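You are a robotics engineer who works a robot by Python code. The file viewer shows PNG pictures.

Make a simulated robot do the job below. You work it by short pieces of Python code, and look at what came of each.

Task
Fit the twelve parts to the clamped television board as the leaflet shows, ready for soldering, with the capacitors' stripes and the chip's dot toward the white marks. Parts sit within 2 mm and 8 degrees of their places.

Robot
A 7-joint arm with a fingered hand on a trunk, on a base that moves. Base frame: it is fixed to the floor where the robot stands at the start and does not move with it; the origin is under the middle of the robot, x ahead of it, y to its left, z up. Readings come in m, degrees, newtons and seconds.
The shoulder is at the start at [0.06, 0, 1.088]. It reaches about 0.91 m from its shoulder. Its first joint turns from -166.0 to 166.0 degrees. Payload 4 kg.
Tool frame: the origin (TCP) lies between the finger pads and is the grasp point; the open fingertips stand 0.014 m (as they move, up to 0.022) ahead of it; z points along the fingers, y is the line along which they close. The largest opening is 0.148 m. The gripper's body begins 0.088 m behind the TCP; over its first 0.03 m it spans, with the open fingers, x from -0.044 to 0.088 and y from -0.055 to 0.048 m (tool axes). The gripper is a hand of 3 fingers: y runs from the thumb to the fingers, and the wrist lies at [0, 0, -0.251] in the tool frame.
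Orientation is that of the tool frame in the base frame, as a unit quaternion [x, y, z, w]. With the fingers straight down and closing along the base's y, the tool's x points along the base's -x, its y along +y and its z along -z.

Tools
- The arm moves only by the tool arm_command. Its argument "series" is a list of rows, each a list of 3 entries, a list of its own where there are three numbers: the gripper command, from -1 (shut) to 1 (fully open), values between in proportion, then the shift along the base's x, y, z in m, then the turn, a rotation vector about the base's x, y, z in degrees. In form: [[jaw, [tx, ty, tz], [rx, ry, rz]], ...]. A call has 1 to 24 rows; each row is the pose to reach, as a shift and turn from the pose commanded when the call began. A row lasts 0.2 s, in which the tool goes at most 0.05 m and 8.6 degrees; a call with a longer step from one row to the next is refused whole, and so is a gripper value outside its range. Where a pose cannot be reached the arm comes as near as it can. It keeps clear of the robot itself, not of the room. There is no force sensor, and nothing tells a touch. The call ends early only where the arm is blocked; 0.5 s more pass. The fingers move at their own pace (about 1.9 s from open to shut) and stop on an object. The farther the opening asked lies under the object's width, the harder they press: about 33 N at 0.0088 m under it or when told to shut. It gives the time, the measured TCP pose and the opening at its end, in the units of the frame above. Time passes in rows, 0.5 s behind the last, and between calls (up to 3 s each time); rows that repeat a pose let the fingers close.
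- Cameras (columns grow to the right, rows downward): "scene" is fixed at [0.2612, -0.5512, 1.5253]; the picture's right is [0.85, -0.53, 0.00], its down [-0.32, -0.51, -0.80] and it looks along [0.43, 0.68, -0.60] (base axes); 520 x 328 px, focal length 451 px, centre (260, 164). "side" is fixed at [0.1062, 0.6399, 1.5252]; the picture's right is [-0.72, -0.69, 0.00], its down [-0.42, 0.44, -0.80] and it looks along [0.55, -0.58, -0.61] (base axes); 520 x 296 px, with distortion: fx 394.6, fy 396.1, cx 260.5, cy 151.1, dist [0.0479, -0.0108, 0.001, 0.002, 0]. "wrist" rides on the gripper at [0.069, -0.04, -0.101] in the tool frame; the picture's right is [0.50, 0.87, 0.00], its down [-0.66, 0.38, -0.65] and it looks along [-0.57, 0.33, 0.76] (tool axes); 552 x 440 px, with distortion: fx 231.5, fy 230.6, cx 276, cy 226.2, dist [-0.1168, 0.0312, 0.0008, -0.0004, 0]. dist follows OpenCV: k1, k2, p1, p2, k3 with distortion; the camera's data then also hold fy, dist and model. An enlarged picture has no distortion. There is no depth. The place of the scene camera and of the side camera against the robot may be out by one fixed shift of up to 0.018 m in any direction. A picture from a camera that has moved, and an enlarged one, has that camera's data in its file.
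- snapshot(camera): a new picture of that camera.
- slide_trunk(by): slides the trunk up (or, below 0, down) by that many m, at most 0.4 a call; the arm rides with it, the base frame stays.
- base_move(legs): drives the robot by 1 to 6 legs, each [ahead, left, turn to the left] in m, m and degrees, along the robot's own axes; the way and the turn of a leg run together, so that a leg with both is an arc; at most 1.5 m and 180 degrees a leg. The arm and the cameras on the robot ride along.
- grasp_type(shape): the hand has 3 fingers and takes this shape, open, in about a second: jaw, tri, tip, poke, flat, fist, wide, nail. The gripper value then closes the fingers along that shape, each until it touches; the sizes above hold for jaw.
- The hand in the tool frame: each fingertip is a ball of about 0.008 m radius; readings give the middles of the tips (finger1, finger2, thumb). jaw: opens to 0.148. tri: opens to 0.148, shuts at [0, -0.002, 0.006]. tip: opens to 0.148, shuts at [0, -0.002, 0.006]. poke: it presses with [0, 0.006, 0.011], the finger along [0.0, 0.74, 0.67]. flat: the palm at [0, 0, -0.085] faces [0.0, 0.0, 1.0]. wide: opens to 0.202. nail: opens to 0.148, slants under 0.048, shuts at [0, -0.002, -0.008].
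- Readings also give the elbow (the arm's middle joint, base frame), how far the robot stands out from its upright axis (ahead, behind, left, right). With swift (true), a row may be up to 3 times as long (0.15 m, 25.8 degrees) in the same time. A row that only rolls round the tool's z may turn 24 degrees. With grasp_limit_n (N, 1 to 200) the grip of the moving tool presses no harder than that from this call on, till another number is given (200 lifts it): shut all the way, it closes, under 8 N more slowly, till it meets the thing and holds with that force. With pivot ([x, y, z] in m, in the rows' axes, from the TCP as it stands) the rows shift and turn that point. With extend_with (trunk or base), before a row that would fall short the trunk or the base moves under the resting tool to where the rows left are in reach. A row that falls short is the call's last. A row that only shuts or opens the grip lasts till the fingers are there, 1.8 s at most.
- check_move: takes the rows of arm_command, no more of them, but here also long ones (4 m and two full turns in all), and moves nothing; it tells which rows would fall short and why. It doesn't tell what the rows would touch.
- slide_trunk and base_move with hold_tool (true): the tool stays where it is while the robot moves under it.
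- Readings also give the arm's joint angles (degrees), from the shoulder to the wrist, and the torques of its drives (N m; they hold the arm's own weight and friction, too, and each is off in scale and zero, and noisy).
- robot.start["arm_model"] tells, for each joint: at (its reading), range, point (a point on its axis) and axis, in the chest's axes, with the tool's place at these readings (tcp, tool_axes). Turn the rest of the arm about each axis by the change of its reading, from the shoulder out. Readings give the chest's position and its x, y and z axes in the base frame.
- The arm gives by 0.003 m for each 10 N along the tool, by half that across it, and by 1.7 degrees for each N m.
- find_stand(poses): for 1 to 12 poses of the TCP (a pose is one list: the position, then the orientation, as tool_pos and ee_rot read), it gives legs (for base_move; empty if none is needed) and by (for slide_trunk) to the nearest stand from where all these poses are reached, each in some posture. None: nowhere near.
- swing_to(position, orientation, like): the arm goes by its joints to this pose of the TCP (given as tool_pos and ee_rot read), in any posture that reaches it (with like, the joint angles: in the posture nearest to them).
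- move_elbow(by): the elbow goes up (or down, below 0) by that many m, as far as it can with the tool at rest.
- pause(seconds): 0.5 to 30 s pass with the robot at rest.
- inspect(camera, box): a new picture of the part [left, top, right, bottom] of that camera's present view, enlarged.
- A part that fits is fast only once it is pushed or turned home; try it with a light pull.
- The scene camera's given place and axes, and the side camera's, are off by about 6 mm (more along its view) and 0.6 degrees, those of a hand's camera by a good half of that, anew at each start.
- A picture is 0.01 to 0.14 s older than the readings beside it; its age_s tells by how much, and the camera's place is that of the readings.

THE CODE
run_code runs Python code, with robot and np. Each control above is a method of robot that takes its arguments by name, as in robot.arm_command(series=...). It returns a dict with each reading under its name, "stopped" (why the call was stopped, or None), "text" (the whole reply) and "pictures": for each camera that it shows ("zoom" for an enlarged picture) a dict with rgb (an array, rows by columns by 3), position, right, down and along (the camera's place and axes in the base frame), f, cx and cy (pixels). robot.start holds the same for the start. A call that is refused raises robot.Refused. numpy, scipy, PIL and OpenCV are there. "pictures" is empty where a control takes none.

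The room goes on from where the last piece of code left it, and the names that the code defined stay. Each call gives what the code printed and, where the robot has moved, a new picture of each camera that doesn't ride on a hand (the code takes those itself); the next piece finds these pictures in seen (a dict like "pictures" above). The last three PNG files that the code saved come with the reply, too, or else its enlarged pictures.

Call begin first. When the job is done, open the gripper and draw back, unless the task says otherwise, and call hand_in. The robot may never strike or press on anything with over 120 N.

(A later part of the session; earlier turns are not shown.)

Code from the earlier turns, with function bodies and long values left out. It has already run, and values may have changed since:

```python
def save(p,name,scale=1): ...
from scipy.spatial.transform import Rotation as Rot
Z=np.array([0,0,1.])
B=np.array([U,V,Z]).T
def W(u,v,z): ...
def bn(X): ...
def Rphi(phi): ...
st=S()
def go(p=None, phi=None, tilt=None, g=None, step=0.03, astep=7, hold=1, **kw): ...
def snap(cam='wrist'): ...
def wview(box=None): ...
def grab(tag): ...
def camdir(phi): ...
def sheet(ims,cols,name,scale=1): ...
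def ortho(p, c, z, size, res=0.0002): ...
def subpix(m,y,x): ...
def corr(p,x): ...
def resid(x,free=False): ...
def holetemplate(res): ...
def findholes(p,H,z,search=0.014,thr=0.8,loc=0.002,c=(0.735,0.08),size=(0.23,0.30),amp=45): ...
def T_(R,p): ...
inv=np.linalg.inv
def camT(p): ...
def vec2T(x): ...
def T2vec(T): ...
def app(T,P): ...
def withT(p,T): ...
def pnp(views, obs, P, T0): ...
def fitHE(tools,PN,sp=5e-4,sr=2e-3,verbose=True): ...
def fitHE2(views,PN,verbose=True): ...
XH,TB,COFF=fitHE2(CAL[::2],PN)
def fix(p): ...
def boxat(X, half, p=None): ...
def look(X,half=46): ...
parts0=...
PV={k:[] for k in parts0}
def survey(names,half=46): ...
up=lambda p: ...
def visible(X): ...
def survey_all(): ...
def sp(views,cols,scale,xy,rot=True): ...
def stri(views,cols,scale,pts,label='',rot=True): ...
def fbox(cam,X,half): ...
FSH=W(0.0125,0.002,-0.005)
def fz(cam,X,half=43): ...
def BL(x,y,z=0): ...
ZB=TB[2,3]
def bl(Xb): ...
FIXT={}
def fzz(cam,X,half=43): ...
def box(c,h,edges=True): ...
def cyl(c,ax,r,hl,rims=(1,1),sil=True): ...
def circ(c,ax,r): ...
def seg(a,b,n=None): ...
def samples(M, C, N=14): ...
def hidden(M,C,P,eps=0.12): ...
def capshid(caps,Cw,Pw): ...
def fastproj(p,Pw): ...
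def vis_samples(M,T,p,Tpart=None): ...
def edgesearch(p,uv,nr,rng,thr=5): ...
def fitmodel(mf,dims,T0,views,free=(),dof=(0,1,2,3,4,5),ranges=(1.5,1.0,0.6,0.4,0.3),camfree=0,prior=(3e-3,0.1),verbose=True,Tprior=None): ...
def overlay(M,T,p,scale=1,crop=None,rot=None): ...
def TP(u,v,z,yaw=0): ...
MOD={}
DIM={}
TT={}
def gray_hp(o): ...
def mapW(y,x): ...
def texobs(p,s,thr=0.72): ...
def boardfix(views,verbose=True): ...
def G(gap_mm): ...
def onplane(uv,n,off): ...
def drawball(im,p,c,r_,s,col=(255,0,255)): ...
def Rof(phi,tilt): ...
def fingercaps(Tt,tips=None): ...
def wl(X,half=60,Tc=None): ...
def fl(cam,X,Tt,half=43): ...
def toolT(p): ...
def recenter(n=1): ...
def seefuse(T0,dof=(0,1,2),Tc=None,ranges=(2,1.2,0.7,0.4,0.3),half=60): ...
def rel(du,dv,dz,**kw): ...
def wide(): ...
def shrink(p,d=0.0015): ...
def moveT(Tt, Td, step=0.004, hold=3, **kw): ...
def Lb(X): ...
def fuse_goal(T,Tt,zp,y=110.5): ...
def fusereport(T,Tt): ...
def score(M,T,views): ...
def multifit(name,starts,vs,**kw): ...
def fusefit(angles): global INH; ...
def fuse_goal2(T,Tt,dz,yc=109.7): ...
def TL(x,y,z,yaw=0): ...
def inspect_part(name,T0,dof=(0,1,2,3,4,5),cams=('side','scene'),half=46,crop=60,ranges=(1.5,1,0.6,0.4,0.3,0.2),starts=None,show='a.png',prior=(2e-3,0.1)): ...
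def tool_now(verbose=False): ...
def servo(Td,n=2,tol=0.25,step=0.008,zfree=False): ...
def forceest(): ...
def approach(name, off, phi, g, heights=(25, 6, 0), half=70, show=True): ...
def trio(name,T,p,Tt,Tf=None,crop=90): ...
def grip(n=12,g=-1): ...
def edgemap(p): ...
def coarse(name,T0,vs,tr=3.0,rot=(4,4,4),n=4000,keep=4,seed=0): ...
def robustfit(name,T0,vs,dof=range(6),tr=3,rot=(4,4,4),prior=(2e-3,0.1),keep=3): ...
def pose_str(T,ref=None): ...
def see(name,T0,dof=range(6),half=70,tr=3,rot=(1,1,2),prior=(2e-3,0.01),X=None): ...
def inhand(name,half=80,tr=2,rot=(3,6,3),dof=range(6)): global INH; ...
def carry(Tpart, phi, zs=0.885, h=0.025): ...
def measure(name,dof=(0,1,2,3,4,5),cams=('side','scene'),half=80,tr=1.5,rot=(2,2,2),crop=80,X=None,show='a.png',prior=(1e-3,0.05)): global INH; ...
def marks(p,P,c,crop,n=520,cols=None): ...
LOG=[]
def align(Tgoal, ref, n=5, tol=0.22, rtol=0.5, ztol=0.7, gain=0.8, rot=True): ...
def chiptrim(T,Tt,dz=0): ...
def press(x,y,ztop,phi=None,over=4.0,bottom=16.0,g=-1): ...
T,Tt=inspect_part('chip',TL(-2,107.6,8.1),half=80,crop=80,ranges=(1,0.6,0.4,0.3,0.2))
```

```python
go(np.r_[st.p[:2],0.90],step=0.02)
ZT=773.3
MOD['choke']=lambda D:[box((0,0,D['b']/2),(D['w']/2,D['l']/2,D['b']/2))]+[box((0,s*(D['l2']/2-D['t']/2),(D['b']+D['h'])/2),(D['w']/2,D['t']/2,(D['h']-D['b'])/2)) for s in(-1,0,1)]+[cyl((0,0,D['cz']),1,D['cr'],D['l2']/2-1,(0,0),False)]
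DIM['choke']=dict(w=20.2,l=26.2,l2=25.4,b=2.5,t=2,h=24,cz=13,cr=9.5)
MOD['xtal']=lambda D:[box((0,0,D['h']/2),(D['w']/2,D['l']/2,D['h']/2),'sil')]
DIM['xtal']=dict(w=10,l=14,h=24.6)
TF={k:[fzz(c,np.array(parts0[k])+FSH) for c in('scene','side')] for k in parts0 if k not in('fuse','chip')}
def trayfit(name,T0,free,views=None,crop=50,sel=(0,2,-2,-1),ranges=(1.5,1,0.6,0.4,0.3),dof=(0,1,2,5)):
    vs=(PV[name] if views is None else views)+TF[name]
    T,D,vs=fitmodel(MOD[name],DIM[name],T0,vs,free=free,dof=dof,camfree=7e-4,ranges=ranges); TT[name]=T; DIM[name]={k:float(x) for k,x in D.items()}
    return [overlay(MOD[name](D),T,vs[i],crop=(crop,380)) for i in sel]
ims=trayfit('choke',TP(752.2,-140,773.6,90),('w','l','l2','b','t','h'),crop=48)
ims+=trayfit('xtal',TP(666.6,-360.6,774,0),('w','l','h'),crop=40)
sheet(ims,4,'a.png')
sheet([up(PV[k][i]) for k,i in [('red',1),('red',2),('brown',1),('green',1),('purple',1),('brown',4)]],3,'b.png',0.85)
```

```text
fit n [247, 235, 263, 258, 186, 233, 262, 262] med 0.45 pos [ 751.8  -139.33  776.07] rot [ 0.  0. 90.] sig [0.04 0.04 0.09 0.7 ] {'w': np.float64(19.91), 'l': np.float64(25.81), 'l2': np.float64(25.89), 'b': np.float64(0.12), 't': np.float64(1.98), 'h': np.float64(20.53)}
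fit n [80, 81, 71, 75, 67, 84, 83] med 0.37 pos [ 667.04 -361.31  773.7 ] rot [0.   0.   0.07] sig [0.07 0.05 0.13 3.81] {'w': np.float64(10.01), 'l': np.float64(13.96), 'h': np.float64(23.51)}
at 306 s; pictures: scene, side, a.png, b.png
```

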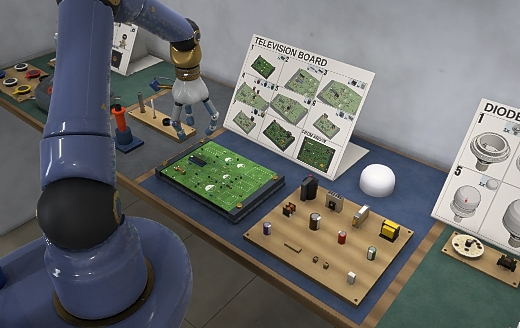

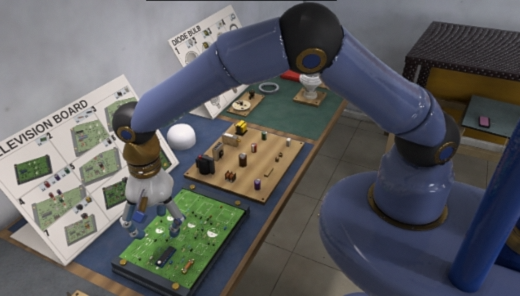

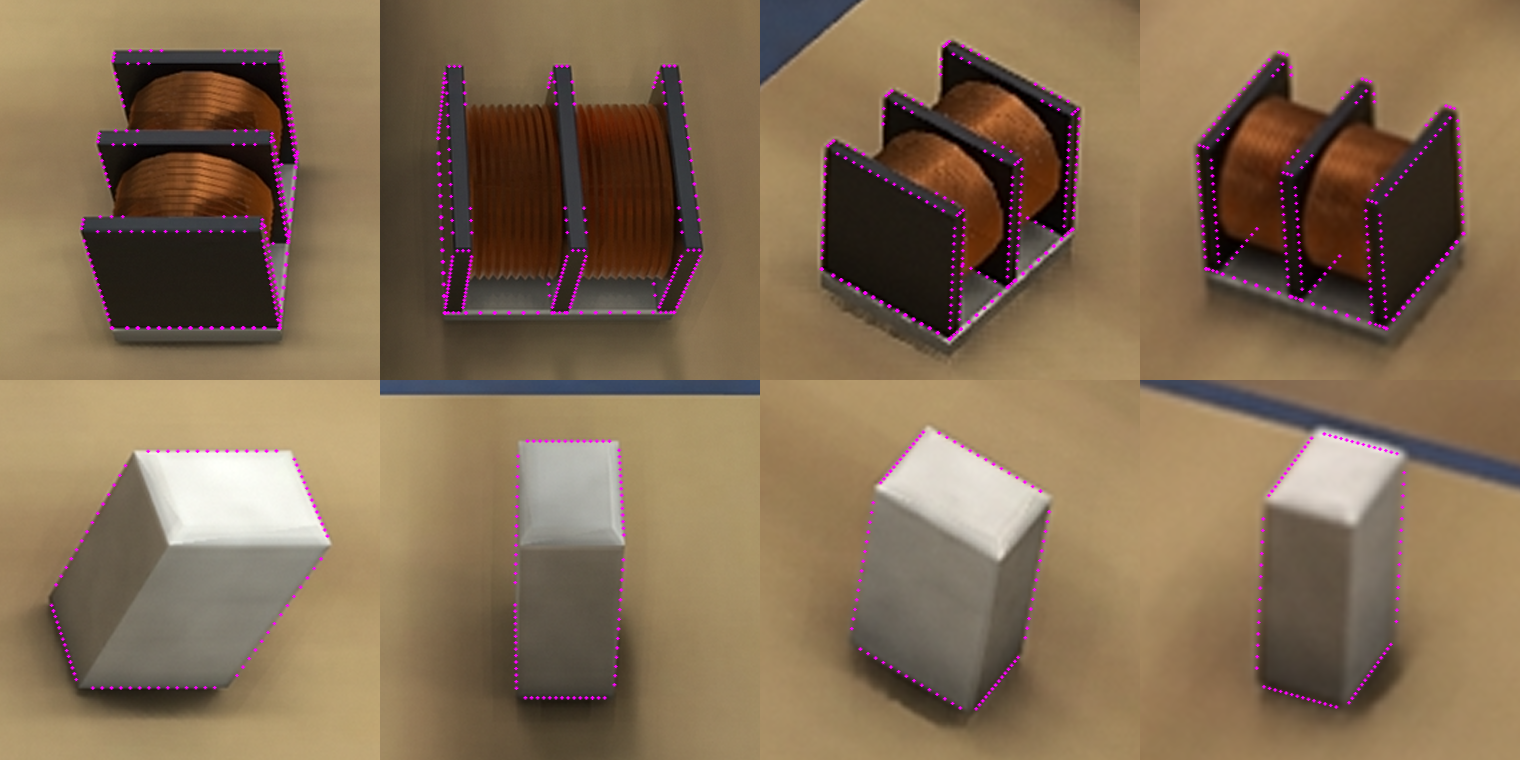

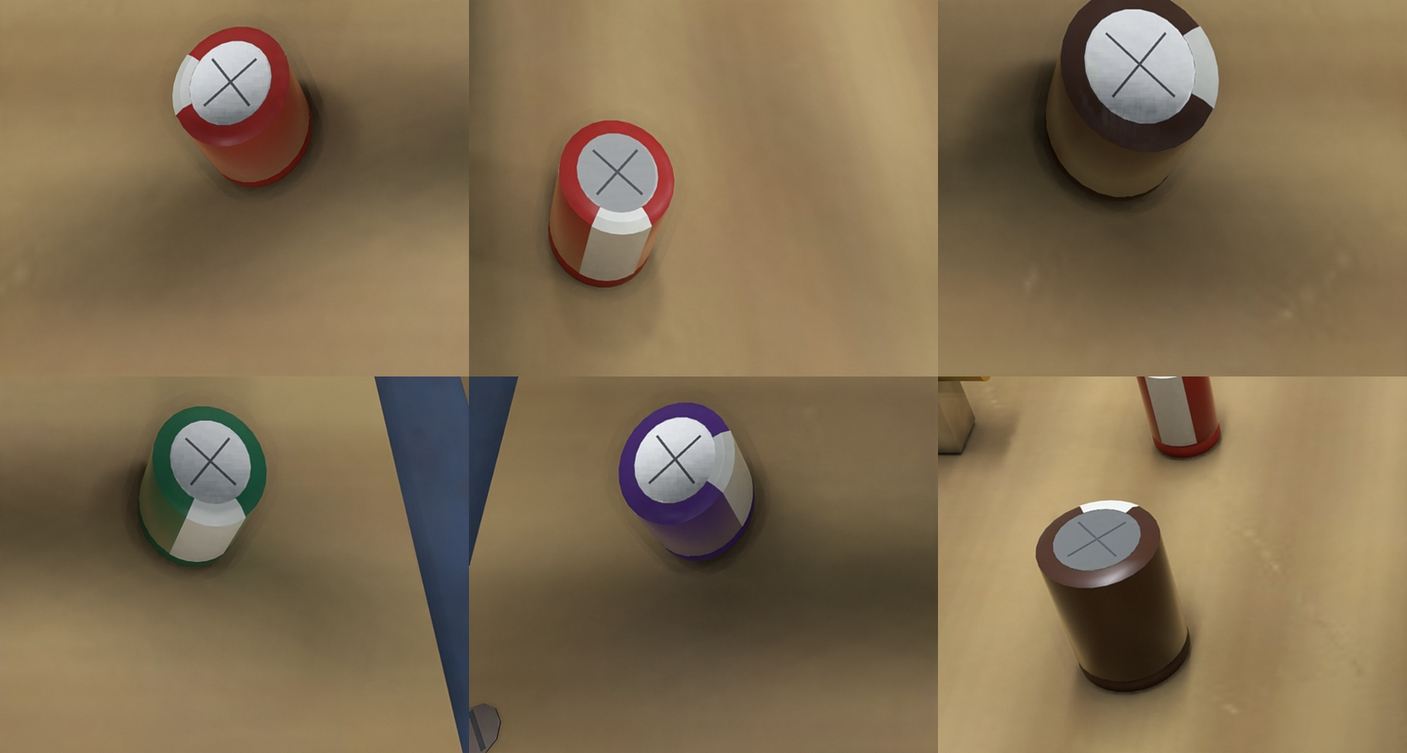

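```python
DIM['choke']=dict(w=20,l=26,l2=26,b=3.2,t=2,h=23.7,cz=13.5,cr=9.5)
ims=trayfit('choke',TP(751.8,-139.3,772.9,90),('b','h'),crop=48,ranges=(0.6,0.4,0.3))
sheet(ims,4,'b.png')
def approach(name,off,phi,g,heights=(22,5,0),half=70,X=(0,0,12),zs=0.885):
    off=np.array(off)*1e-3; R=Rphi(phi); pg=TT[name][:3,3]-R@off
    go(np.r_[st.p[:2],max(st.p[2],zs)],step=0.02,hold=0)
    go(np.r_[pg[:2],max(zs,pg[2]+0.04)],phi=phi,tilt=[0,0,0],g=g,hold=1,step=0.03)
    go(pg+Z*heights[0]*1e-3,step=0.012,hold=3)
    for h in list(heights[1:])+[None]:
        T,p,Tt=see(name,TT[name],dof=(0,1,2),half=half,tr=2.5,rot=(0,0,0),prior=(1e-3,0.01),X=app(TT[name],np.array(X)*1e-3))
        if h is None: break
        moveT(Tt,T_(R,T[:3,3]-R@off+Z*h*1e-3),step=0.005,hold=2)
    trio(name,T,p,Tt,TT[name])
    return T,p,Tt
T,p,Tt=approach('choke',(0,-4,6+18.5),-180,G(44))
```

```text
fit n [162, 270, 199, 283, 200, 273, 286, 292] med 0.55 pos [ 751.84 -139.28  773.1 ] rot [ 0.    0.   90.03] sig [0.04 0.04 0.08 0.8 ] {'b': np.float64(3.04), 'h': np.float64(23.39)}
score [0.7844]
choke world [ 750.26 -138.5   773.42] euler [ 0.    0.   90.03] | in tool [-0.09 -3.85 46.48]
score [0.8144]
choke world [ 752.23 -139.41  773.06] euler [ 0.    0.   90.03] | in tool [-0.31 -4.02 29.85]
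score [0.8235]
choke world [ 750.8  -139.59  773.64] euler [ 0.    0.   90.03] | in tool [ 0.23 -3.77 23.97]
at 313 s; pictures: scene, side, b.png, a.png
```

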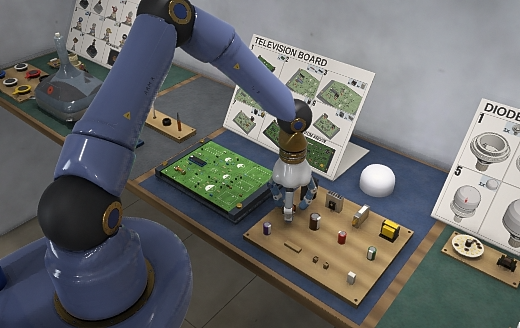

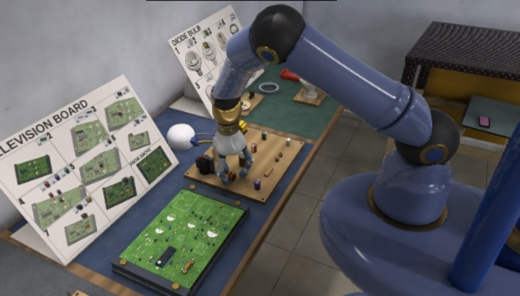

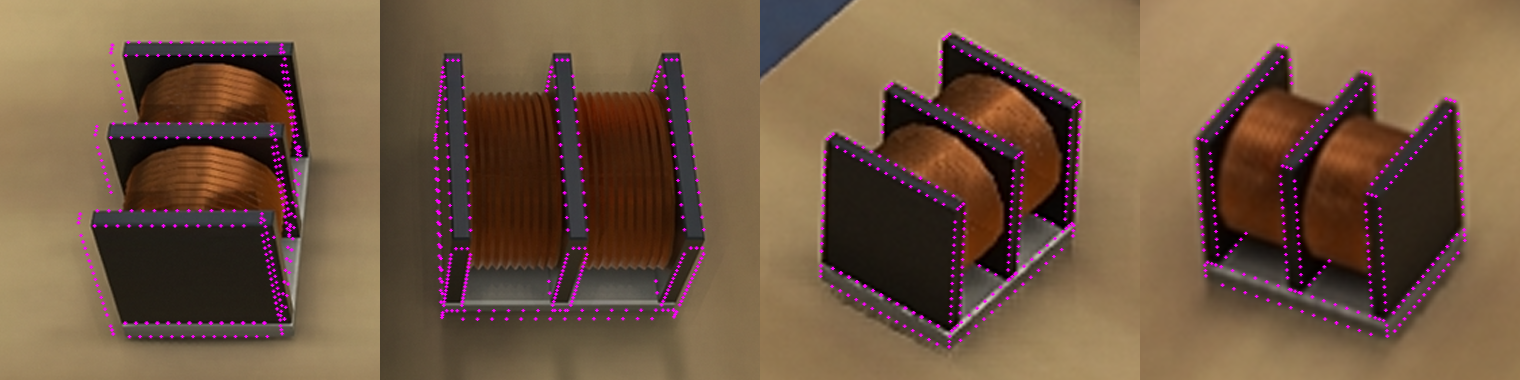

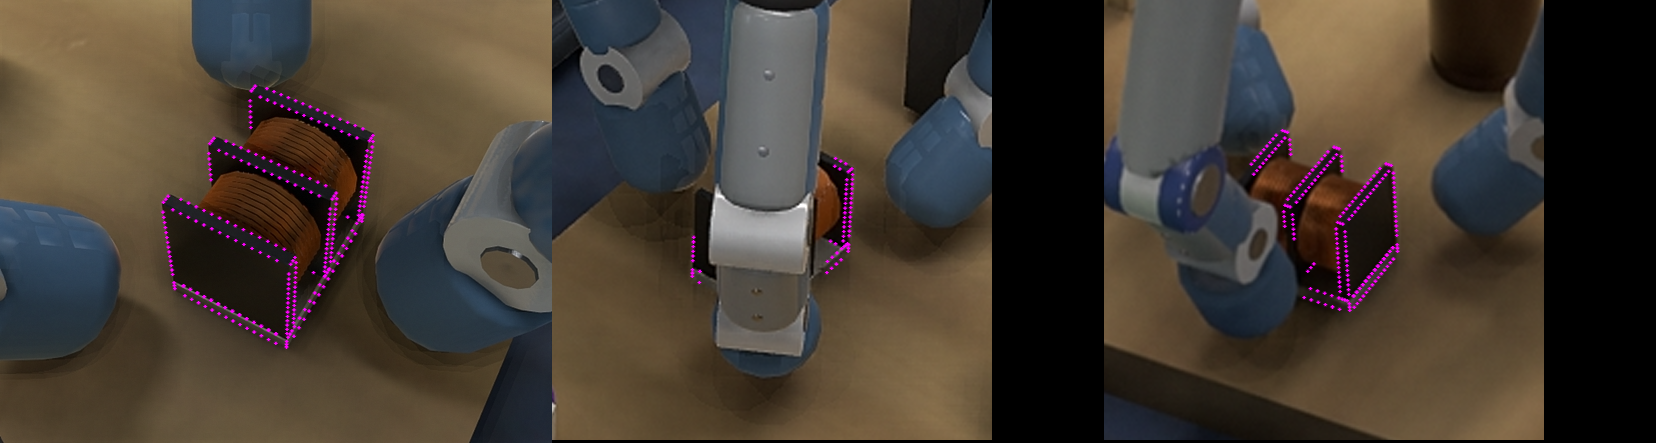

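```python
DIM['choke'].update(b=3.0,h=23.55)
INH=inv(Tt)@T; print(pose_str(T,Tt))
grip(5); T,p,Tt=inhand('choke',half=70,rot=(3,3,3))
rel(0,0,12,step=0.002); rel(0,0,25,step=0.006); T,p,Tt=inhand('choke',half=70,rot=(4,4,6)); trio('choke',T,p,Tt)
```

```text
[ 0.23 -3.77 23.97] euler [179.95   0.35 -90.05]
gap 0.0257 [ 17.7  10.4   6.1 -17.9  10.1   5.4   0.  -19.3   5.8]
score [0.8564]
in hand [-0.34 -2.82 23.97] euler [-179.79   -0.43  -89.98] tips [ 17.7  10.4   6.1 -17.9  10.1   5.4   0.  -19.3   5.8]
score [0.78]
in hand [-0.17 -2.8  23.66] euler [-179.51   -0.87  -91.21] tips [ 17.7  10.4   6.1 -17.9  10.3   5.1   0.  -19.3   5.8]
at 320 s; pictures: scene, side, a.png
```

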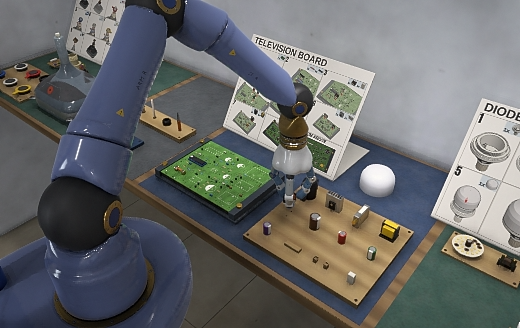

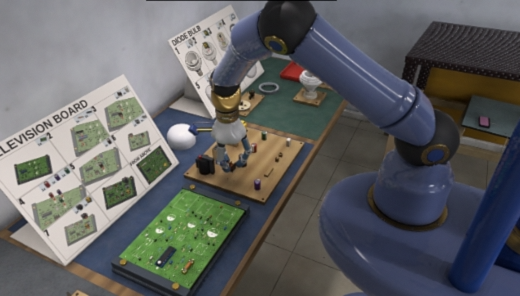

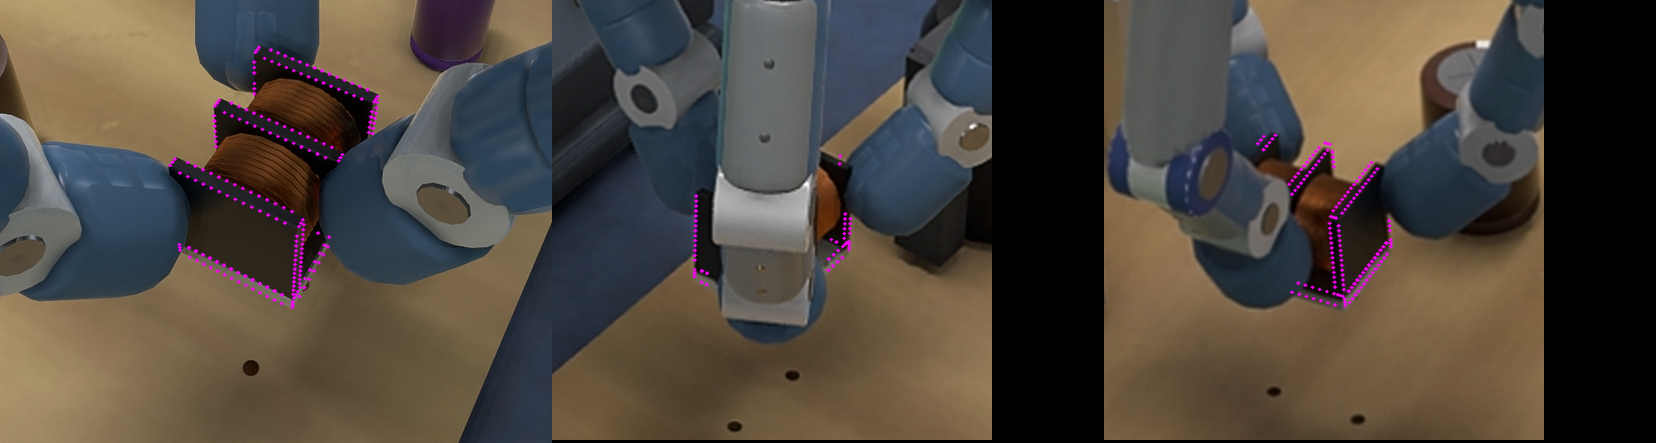

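```python
GOAL={'choke':(-60,54,180)}
def TG(name,z=0): x,y,a=GOAL[name]; return TL(x,y,z,a)
carry(TG('choke'),-90,h=0.018)
T,Tt=measure('choke',half=70,X=(0,0,8),crop=70,rot=(3,3,4))
```

```text
tcp bench [0.6895 0.1148 0.831 ] cmd [0.6901 0.1157 0.8303] phi -90.07 zaxis [ 0.0016  0.0012 -1.    ] gap 0.0251 J [-43.8, 40.8, -20.4, 106.5, 22.6, 36.7, 9.9] t 325.6
score [0.8642 0.7162 0.8869]
in hand [-0.1  -2.63 23.83] euler [-179.84   -1.06  -90.54] | on board [-59.63  54.86  17.5 ] euler [   0.03    1.01 -179.46]
at 326 s; pictures: scene, side, a.png
```

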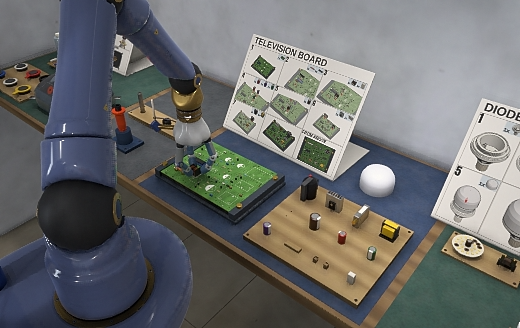

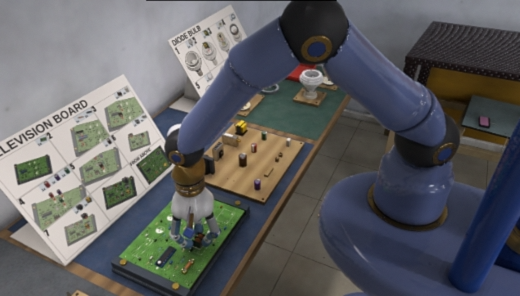

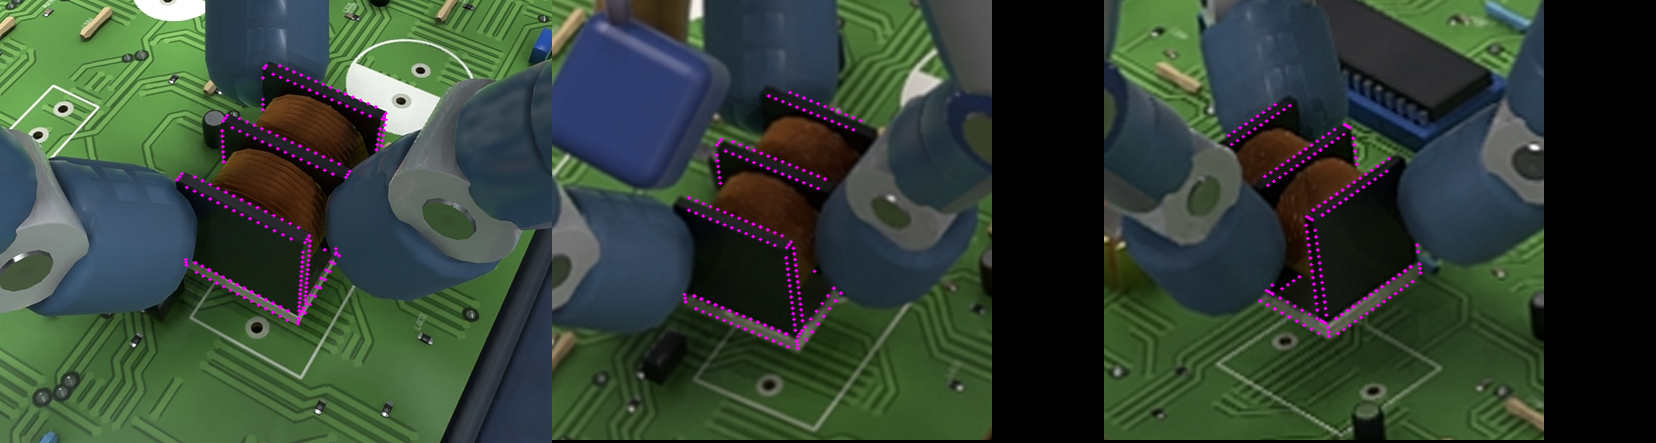

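```python
def align(Tgoal,ref=(0,0,-4),n=4,tol=0.22,rtol=0.6,ztol=0.8,hop=3.0,Tt=None):
    ref=np.array(ref)*1e-3
    for i in range(n+1):
        if Tt is None or i>0: Tt=tool_now()
        T=Tt@INH; e=bn(app(Tgoal,ref)-app(T,ref))*1000; rv=Rot.from_matrix(Tgoal[:3,:3]@T[:3,:3].T).as_rotvec(degrees=True)
        LOG.append((bn(st.p),bn(Tt[:3,3])))
        print('  err',e.round(2),'rot',bn(rv).round(2))
        if (np.hypot(*e[:2])<tol and abs(e[2])<ztol and np.abs(rv).max()<rtol) or i==n: break
        dR=Rot.from_rotvec(rv*(np.abs(rv).max()>rtol),degrees=True).as_matrix(); c=app(T,ref)
        Td=T_(dR@Tt[:3,:3],c+dR@(Tt[:3,3]-c)+B@e*1e-3+Z*hop*1e-3); moveT(Tt,Td,step=0.005,hold=1)
        rel(0,0,-hop,step=0.0015,hold=1)
    return T,Tt
T,Tt=align(TG('choke',6.0),Tt=Tt)
T,Tt=measure('choke',half=70,X=(0,0,8),crop=70,tr=1,rot=(2,2,2))
```

```text
err [ -0.44  -0.86 -11.5 ] rot [ 0.02  1.01 -0.54]
  err [ 0.46  0.49 -0.04] rot [ 0.22  0.   -0.21]
  err [-0.42 -0.44 -0.26] rot [ 0.22  0.   -0.21]
  err [ 0.25 -0.18  0.23] rot [ 0.21  0.02 -0.21]
  err [ 0.49  0.28 -0.17] rot [ 0.21  0.02 -0.21]
score [0.8576 0.7841 0.8794]
in hand [-0.34 -3.09 23.84] euler [-179.03    1.25  -90.42] | on board [-60.95  53.5    6.17] euler [   1.01   -2.29 -179.91]
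at 332 s; pictures: scene, side, a.png
```

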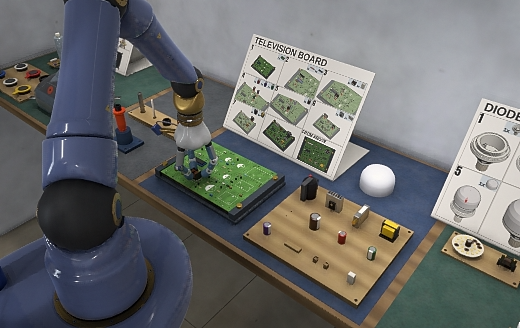

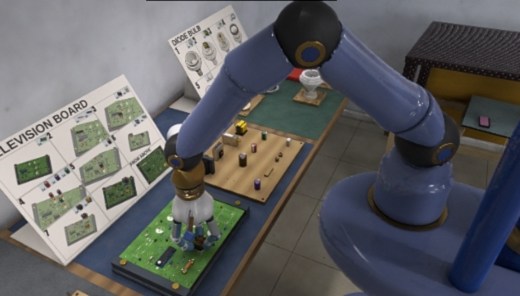

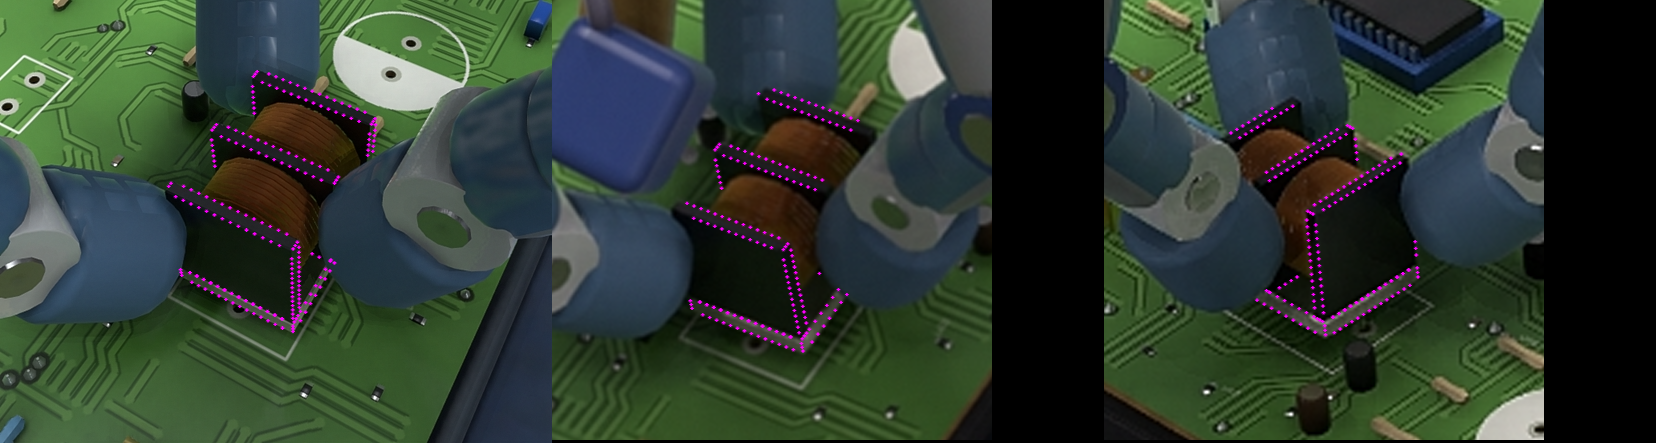

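```python
pback=st.p.copy()
rel(0,0,15,step=0.004,hold=0); rel(0,0,55,step=0.012,hold=0)
dcam=FIXT['scene'][:3,3]-st.p; dcam[2]=0; dcam/=np.linalg.norm(dcam)
tv=np.cross(dcam,Z)*35
print(Rot.from_rotvec(tv,degrees=True).apply(-Z),dcam)
go(tilt=tv,astep=4,hold=3)
T,Tt=measure('choke',half=70,X=(0,0,8),crop=50,tr=1.5,rot=(3,3,3),cams=('scene',))
P=[app(T,np.array([0,y,-z])*1e-3) for y in(10,-10) for z in(0,4,8)]
save(marks(st.vs[1],P,T[:3,3],45,n=700),'b.png')
```

```text
[-0.2172 -0.5309 -0.8192] [-0.3787 -0.9255  0.    ]
score [0.7294 0.8555]
in hand [ 0.14 -2.82 23.96] euler [178.84  -1.07 -90.5 ] | on board [-69.39  43.95  80.27] euler [ 26.98 -20.78 174.83]
at 337 s; pictures: scene, side, a.png, b.png
```

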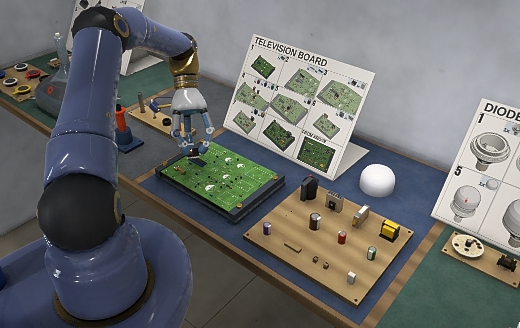

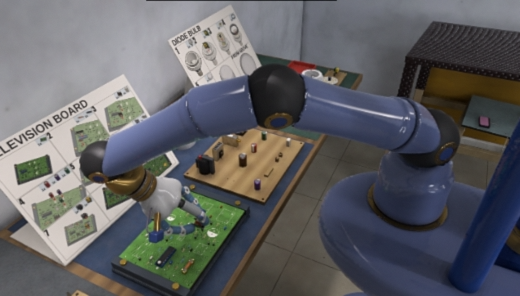

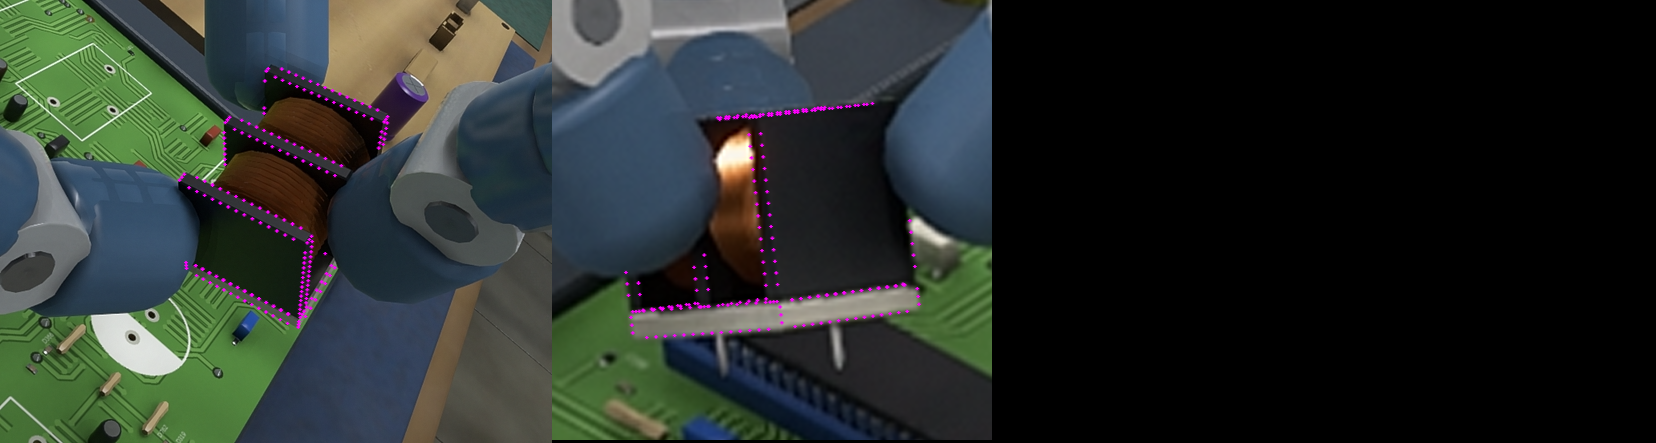

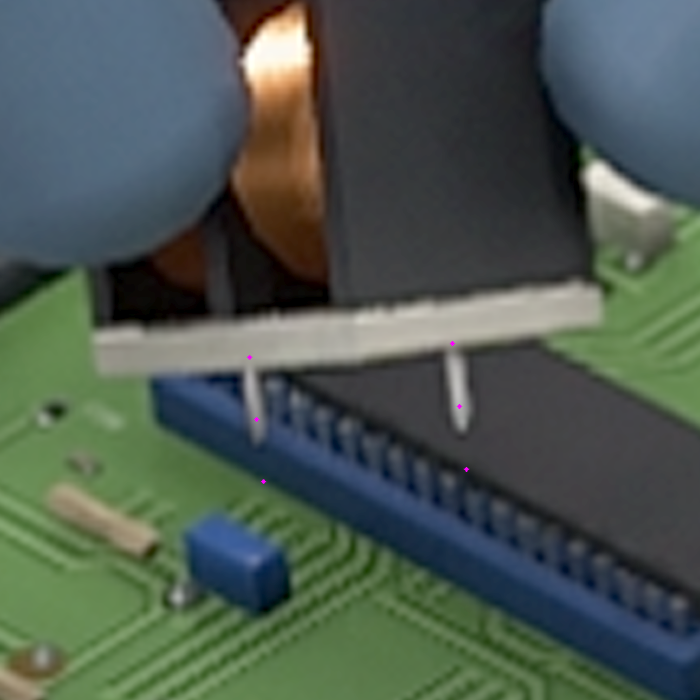

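```python
go(tilt=[0,0,0],astep=4,hold=0)
def align(Tgoal,ref=(0,0,-5.8),n=4,tol=0.25,rtol=0.8,ztol=0.7,Tt=None,gain=0.85):
    ref=np.array(ref)*1e-3
    for i in range(n+1):
        if Tt is None or i>0: Tt=tool_now()
        T=Tt@INH; e=bn(app(Tgoal,ref)-app(T,ref))*1000; rv=Rot.from_matrix(Tgoal[:3,:3]@T[:3,:3].T).as_rotvec(degrees=True)
        LOG.append((bn(st.p),bn(Tt[:3,3])))
        print('  err',e.round(2),'rot',bn(rv).round(2))
        if (np.hypot(*e[:2])<tol and abs(e[2])<ztol and np.abs(rv).max()<rtol) or i==n: break
        dR=Rot.from_rotvec(rv*(np.abs(rv).max()>rtol),degrees=True).as_matrix(); c=app(T,ref)
        if abs(e[2])<ztol: e[2]=0
        k=1 if np.linalg.norm(e)>1.5 else gain
        moveT(Tt,T_(dR@Tt[:3,:3],c+dR@(Tt[:3,3]-c)+B@e*1e-3*k),step=0.003,hold=1)
    return T,Tt
go((TG('choke',16)@inv(INH))[:3,3],step=0.012,hold=2)
MK=dict(half=70,X=(0,0,8),crop=70)
T,Tt=measure('choke',tr=1.5,rot=(3,3,3),show=None,**MK)
T,Tt=align(TG('choke',9.0),Tt=Tt,n=1)
T,Tt=measure('choke',tr=0,show=None,**MK)
T,Tt=align(TG('choke',7.5),Tt=Tt)
T,Tt=measure('choke',tr=0,**MK)
PINS={'choke':[(0,10),(0,-10)]}
def pinerr(name,T):
    P=np.array([(x,y,-5.8) for x,y in PINS[name]])*1e-3; e=Lb(app(T,P))-Lb(app(TG(name),P*[1,1,0])); print('pin tips vs holes',e.round(2).tolist()); return e
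pinerr('choke',T)
```

```text
score [0.8875 0.7274 0.8974]
in hand [-0.36 -2.64 24.33] euler [-179.38   -1.46  -89.93] | on board [-60.03  55.06  14.76] euler [  0.56   1.47 179.26]
  err [-0.12 -1.   -5.76] rot [0.56 1.46 0.75]
  err [ 0.11  0.43 -1.12] rot [ 0.08 -0.01 -0.13]
score [0.878  0.7561 0.9025]
in hand [-0.39 -2.65 24.38] euler [-179.38   -1.4   -89.85] | on board [-60.11  53.55  10.06] euler [   0.08   -0.07 -179.96]
  err [ 0.12  0.46 -2.56] rot [ 0.08 -0.07 -0.04]
  err [-0.85 -0.42 -0.04] rot [ 0.1  -0.09 -0.05]
  err [0.46 0.54 0.48] rot [ 0.09 -0.07 -0.04]
  err [0.39 0.49 0.4 ] rot [ 0.08 -0.06 -0.04]
  err [ 1.   -0.43  0.77] rot [ 0.09 -0.06 -0.04]
score [0.846  0.779  0.9253]
in hand [-0.09 -2.93 24.24] euler [179.73   0.22 -90.25] | on board [-61.27  54.74   6.88] euler [  -0.81   -1.68 -179.54]
pin tips vs holes [[-1.36, 0.82, 0.95], [-1.51, 0.82, 1.23]]
at 344 s; pictures: scene, side, a.png
```

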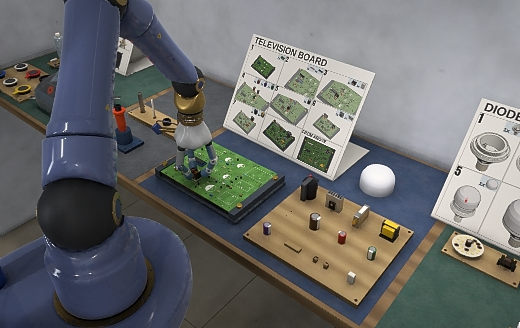

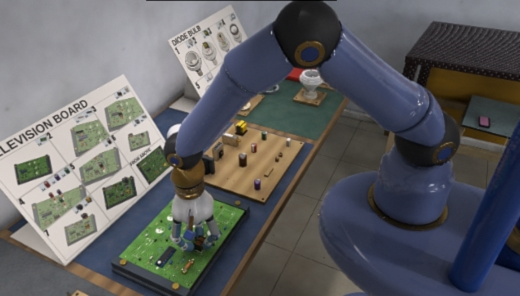

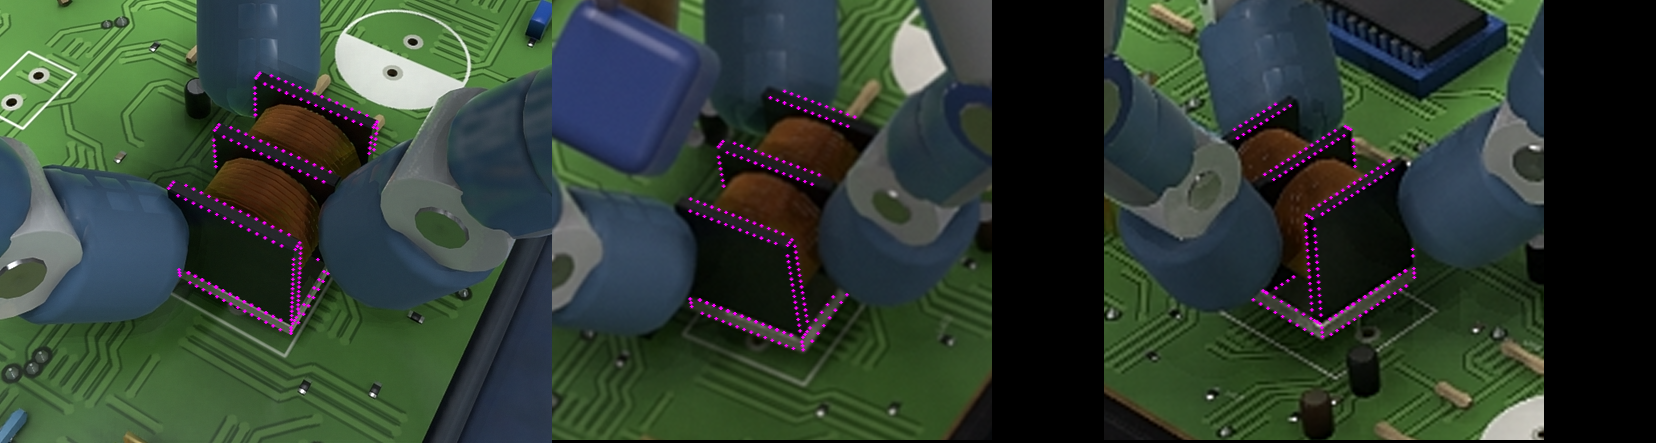

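```python
rel(0,0,5,hold=1)
def rep(tag):
    Tt=tool_now(); print(tag,'true-cmd',(Lb(Tt[:3,3])-Lb(st.p)).round(2),'read-cmd',(Lb(np.array(st.r['tool_pos']))-Lb(st.p)).round(2),'t',st.r['t'],'chest',st.r['chest position'],st.r['robot x, y, heading'])
rep('0')
for i in range(2):
    st.r=robot.pause(seconds=0.7); rep('pause')
for d in [(0,0,0),(0,0,0),(0.5,0,0),(0.5,0,0),(0.5,0,0),(-0.5,0,0),(-0.5,0,0),(0,0.5,0),(0,0.5,0),(0,-0.5,0),(0,-0.5,0),(0,0,-1),(0,0,-1)]:
    rel(*d,hold=2); rep(str(d))
```

```text
0 true-cmd [-1.6   0.84 -0.17] read-cmd [-1.53 -0.95 -0.65] t 345.0 chest [0.2495, -0.0249, 1.0883] [0.2499, -0.0261, 18.4]
pause true-cmd [-1.53  0.85 -0.3 ] read-cmd [-1.53 -0.95 -0.75] t 345.7 chest [0.2495, -0.0249, 1.0883] [0.2499, -0.0261, 18.4]
pause true-cmd [-1.51  0.84 -0.29] read-cmd [-1.44 -0.98 -0.75] t 346.4 chest [0.2495, -0.0249, 1.0883] [0.2499, -0.0261, 18.4]
(0, 0, 0) true-cmd [-1.54  0.85 -0.3 ] read-cmd [-1.53 -0.95 -0.75] t 347.1 chest [0.2495, -0.0249, 1.0883] [0.2499, -0.0261, 18.4]
(0, 0, 0) true-cmd [-1.54  0.85 -0.29] read-cmd [-1.53 -0.95 -0.75] t 347.8 chest [0.2495, -0.0249, 1.0883] [0.2499, -0.0261, 18.4]
(0.5, 0, 0) true-cmd [-0.54  0.85 -0.58] read-cmd [ 0.65 -0.76 -0.15] t 348.5 chest [0.2494, -0.0249, 1.0883] [0.2499, -0.0261, 18.4]
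(0.5, 0, 0) true-cmd [-1.04  0.83 -0.6 ] read-cmd [ 0.12 -0.86 -0.15] t 349.2 chest [0.2495, -0.0249, 1.0883] [0.2499, -0.0261, 18.4]
(0.5, 0, 0) true-cmd [-0.8   0.2   0.11] read-cmd [-1.14 -0.61  0.45] t 349.9 chest [0.2495, -0.0249, 1.0883] [0.2499, -0.0261, 18.4]
(-0.5, 0, 0) true-cmd [-0.33  0.19  0.07] read-cmd [-0.76 -0.68  0.45] t 350.6 chest [0.2495, -0.0249, 1.0883] [0.2499, -0.0261, 18.4]
(-0.5, 0, 0) true-cmd [-1.22  0.44 -0.25] read-cmd [-1.63 -0.35 -0.15] t 351.4 chest [0.2495, -0.0249, 1.0883] [0.2499, -0.0261, 18.4]
(0, 0.5, 0) true-cmd [-1.19 -0.05 -0.27] read-cmd [-1.63 -0.85 -0.15] t 352.1 chest [0.2495, -0.0249, 1.0883] [0.2499, -0.0261, 18.4]
(0, 0.5, 0) true-cmd [-0.32  0.24 -0.6 ] read-cmd [-0.02 -0.6  -0.85] t 352.8 chest [0.2495, -0.0249, 1.0883] [0.2499, -0.0261, 18.4]
(0, -0.5, 0) true-cmd [-1.07  0.19  0.08] read-cmd [-2.42 -0.7   0.85] t 353.5 chest [0.2495, -0.0249, 1.0883] [0.2499, -0.0261, 18.4]
(0, -0.5, 0) true-cmd [-1.03  0.69  0.09] read-cmd [-2.39 -0.1   0.85] t 354.2 chest [0.2495, -0.0249, 1.0883] [0.2499, -0.0261, 18.4]
(0, 0, -1) true-cmd [-0.31  0.08 -0.25] read-cmd [ 0.53 -1.14 -0.65] t 354.9 chest [0.2495, -0.0249, 1.0883] [0.2499, -0.0261, 18.4]
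(0, 0, -1) true-cmd [-0.24  0.22 -0.63] read-cmd [-0.2  -0.49 -0.75] t 355.6 chest [0.2495, -0.0249, 1.0883] [0.2499, -0.0261, 18.4]
at 356 s; pictures: scene, side, 745_zoom.png, 747_zoom.png, 748_zoom.png
```

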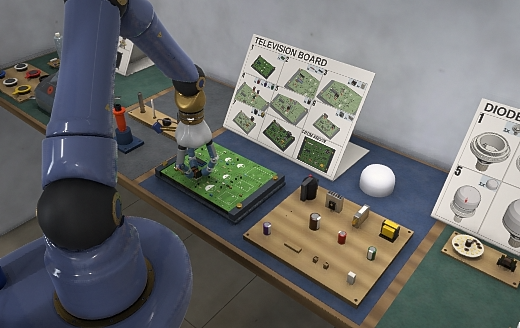

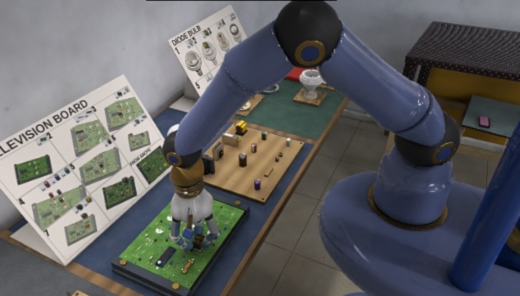

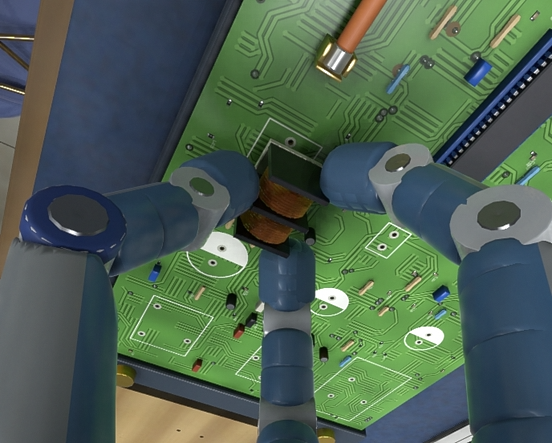

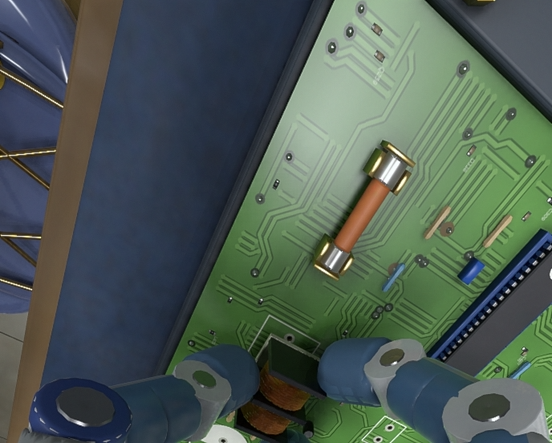

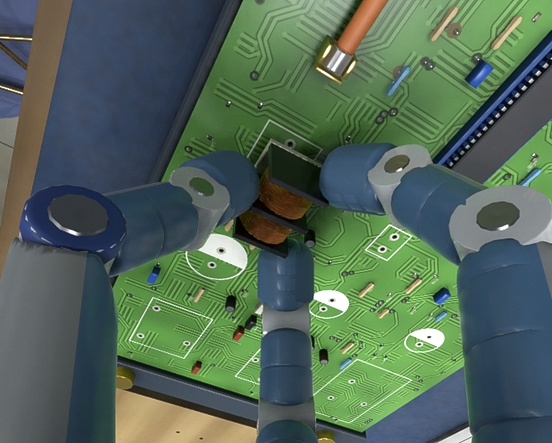

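```python
OFFS=[np.array(x) for x in [(-1.55,0.85,-0.3),(-0.54,0.85,-0.58),(-0.8,0.2,0.11),(-1.22,0.44,-0.25),(-0.32,0.24,-0.6),(-1.07,0.19,0.08),(-0.31,0.08,-0.25),(-0.24,0.22,-0.63)]]
def note_off(Tt): OFFS.append(Lb(Tt[:3,3])-Lb(st.p))
def offm(): return TB[:3,:3]@np.mean(OFFS[-10:],0)*1e-3
def aim(Tgoal,Tt,rot=True,step=0.003,hold=1,ref=(0,0,-5.8),dxy=(0,0)):
    # command so that, with the mean offset, the pin tips come to the goal
    ref=np.array(ref)*1e-3; T=Tt@INH; R=Tgoal[:3,:3]@INH[:3,:3].T if rot else Tt[:3,:3]
    pt=app(Tgoal,ref)-R@app(INH,ref)+W(dxy[0],dxy[1],0)*1e-3
    moveT(T_(Tt[:3,:3],st.p+offm()),T_(R,pt),step=step,hold=hold)
print(offm())
T,Tt=measure('choke',tr=1,rot=(3,3,3),show=None,**MK)
aim(TG('choke',9),Tt); T,Tt=measure('choke',tr=0,show=None,**MK); note_off(Tt); pinerr('choke',T)
aim(TG('choke',3.0),Tt,rot=False,step=0.0009,hold=2); T,Tt=measure('choke',tr=1.5,rot=(4,4,3),**MK); pinerr('choke',T); print(Lb(Tt[:3,3])-Lb(st.p))
```

```text
[-0.0008  0.0001 -0.0003]
score [0.8149 0.7256 0.8501]
in hand [-0.46 -2.91 24.07] euler [-179.37    1.46  -89.58] | on board [-59.22  54.     9.88] euler [  0.1   -2.92 179.8 ]
score [0.84   0.7512 0.9085]
in hand [-0.53 -2.85 24.14] euler [-179.55    1.38  -89.43] | on board [-60.32  54.74   8.99] euler [ -0.23   0.07 179.72]
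pin tips vs holes [[-0.36, 0.77, 3.15], [-0.27, 0.77, 3.23]]
score [0.8354 0.7365 0.9053]
in hand [-0.42 -2.81 24.12] euler [-179.6     0.09  -89.66] | on board [-60.49  54.5    3.74] euler [ -0.23   1.37 179.91]
pin tips vs holes [[-0.37, 0.53, -2.1], [-0.34, 0.53, -2.02]]
[-1.3277  0.9016  0.4178]
at 359 s; pictures: scene, side, a.png
```

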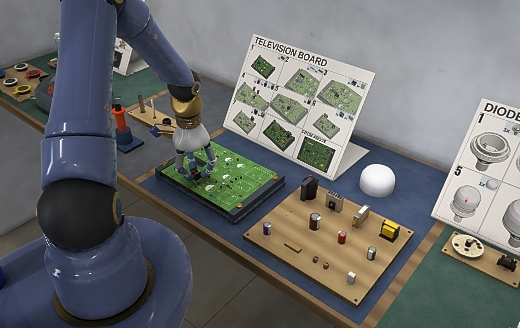

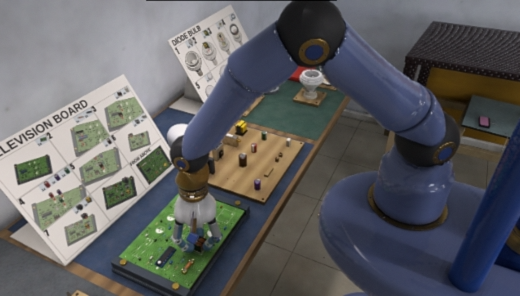

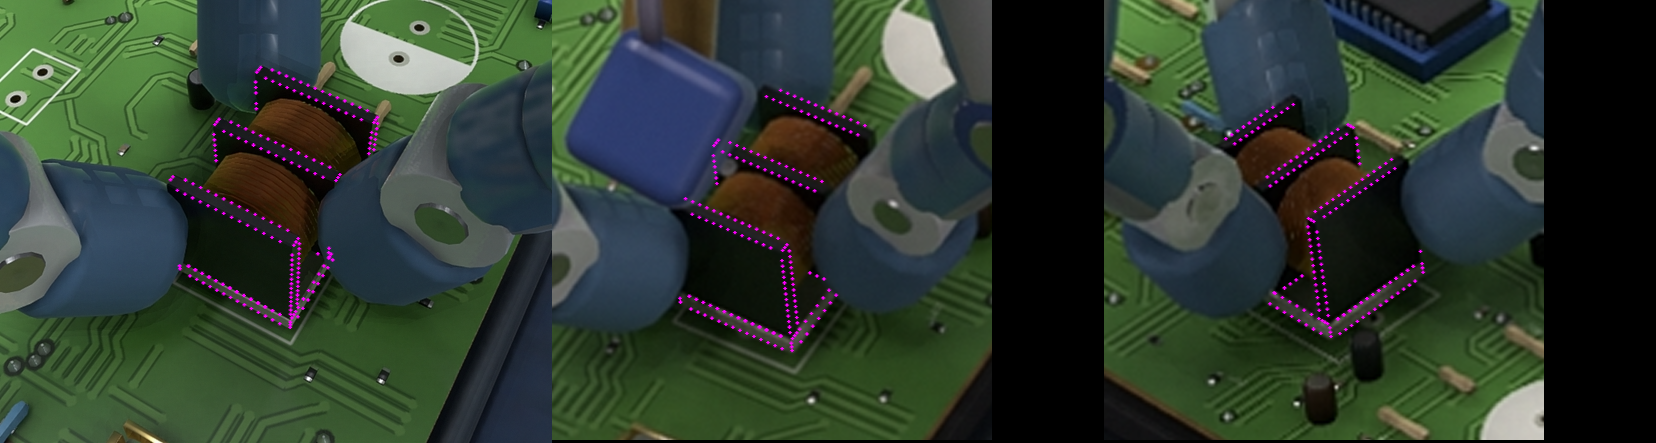

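```python
rel(0.3,-0.3,-4.6,step=0.001,hold=2); T,Tt=measure('choke',tr=1.5,rot=(3,3,3),show=None,**MK); print(Lb(Tt[:3,3])-Lb(st.p))
zc=Lb(T[:3,3])[2]
if zc<0.8:
    go(g=G(40),hold=5); rel(0,0,25,step=0.005)
    T,Tt=inspect_part('choke',TG('choke'),half=70,crop=70,ranges=(1,0.6,0.4,0.3,0.2))
```

```text
score [0.8593 0.6889 0.8233]
in hand [-0.24 -2.93 23.02] euler [-179.24    1.41  -90.35] | on board [-59.9   53.99   0.49] euler [   0.09    0.12 -179.41]
[-0.9083  0.5035  0.6687]
boardfix n 352 err 0.033 tool shift mm [ 0.03 -0.65 -0.91] rot [ 0.12 -0.06  0.03]
score [0.7789 0.8329 0.8476]
choke on board [-59.88  53.96   0.47] euler [   0.23    0.14 -179.42]
at 365 s; pictures: scene, side, a.png
```

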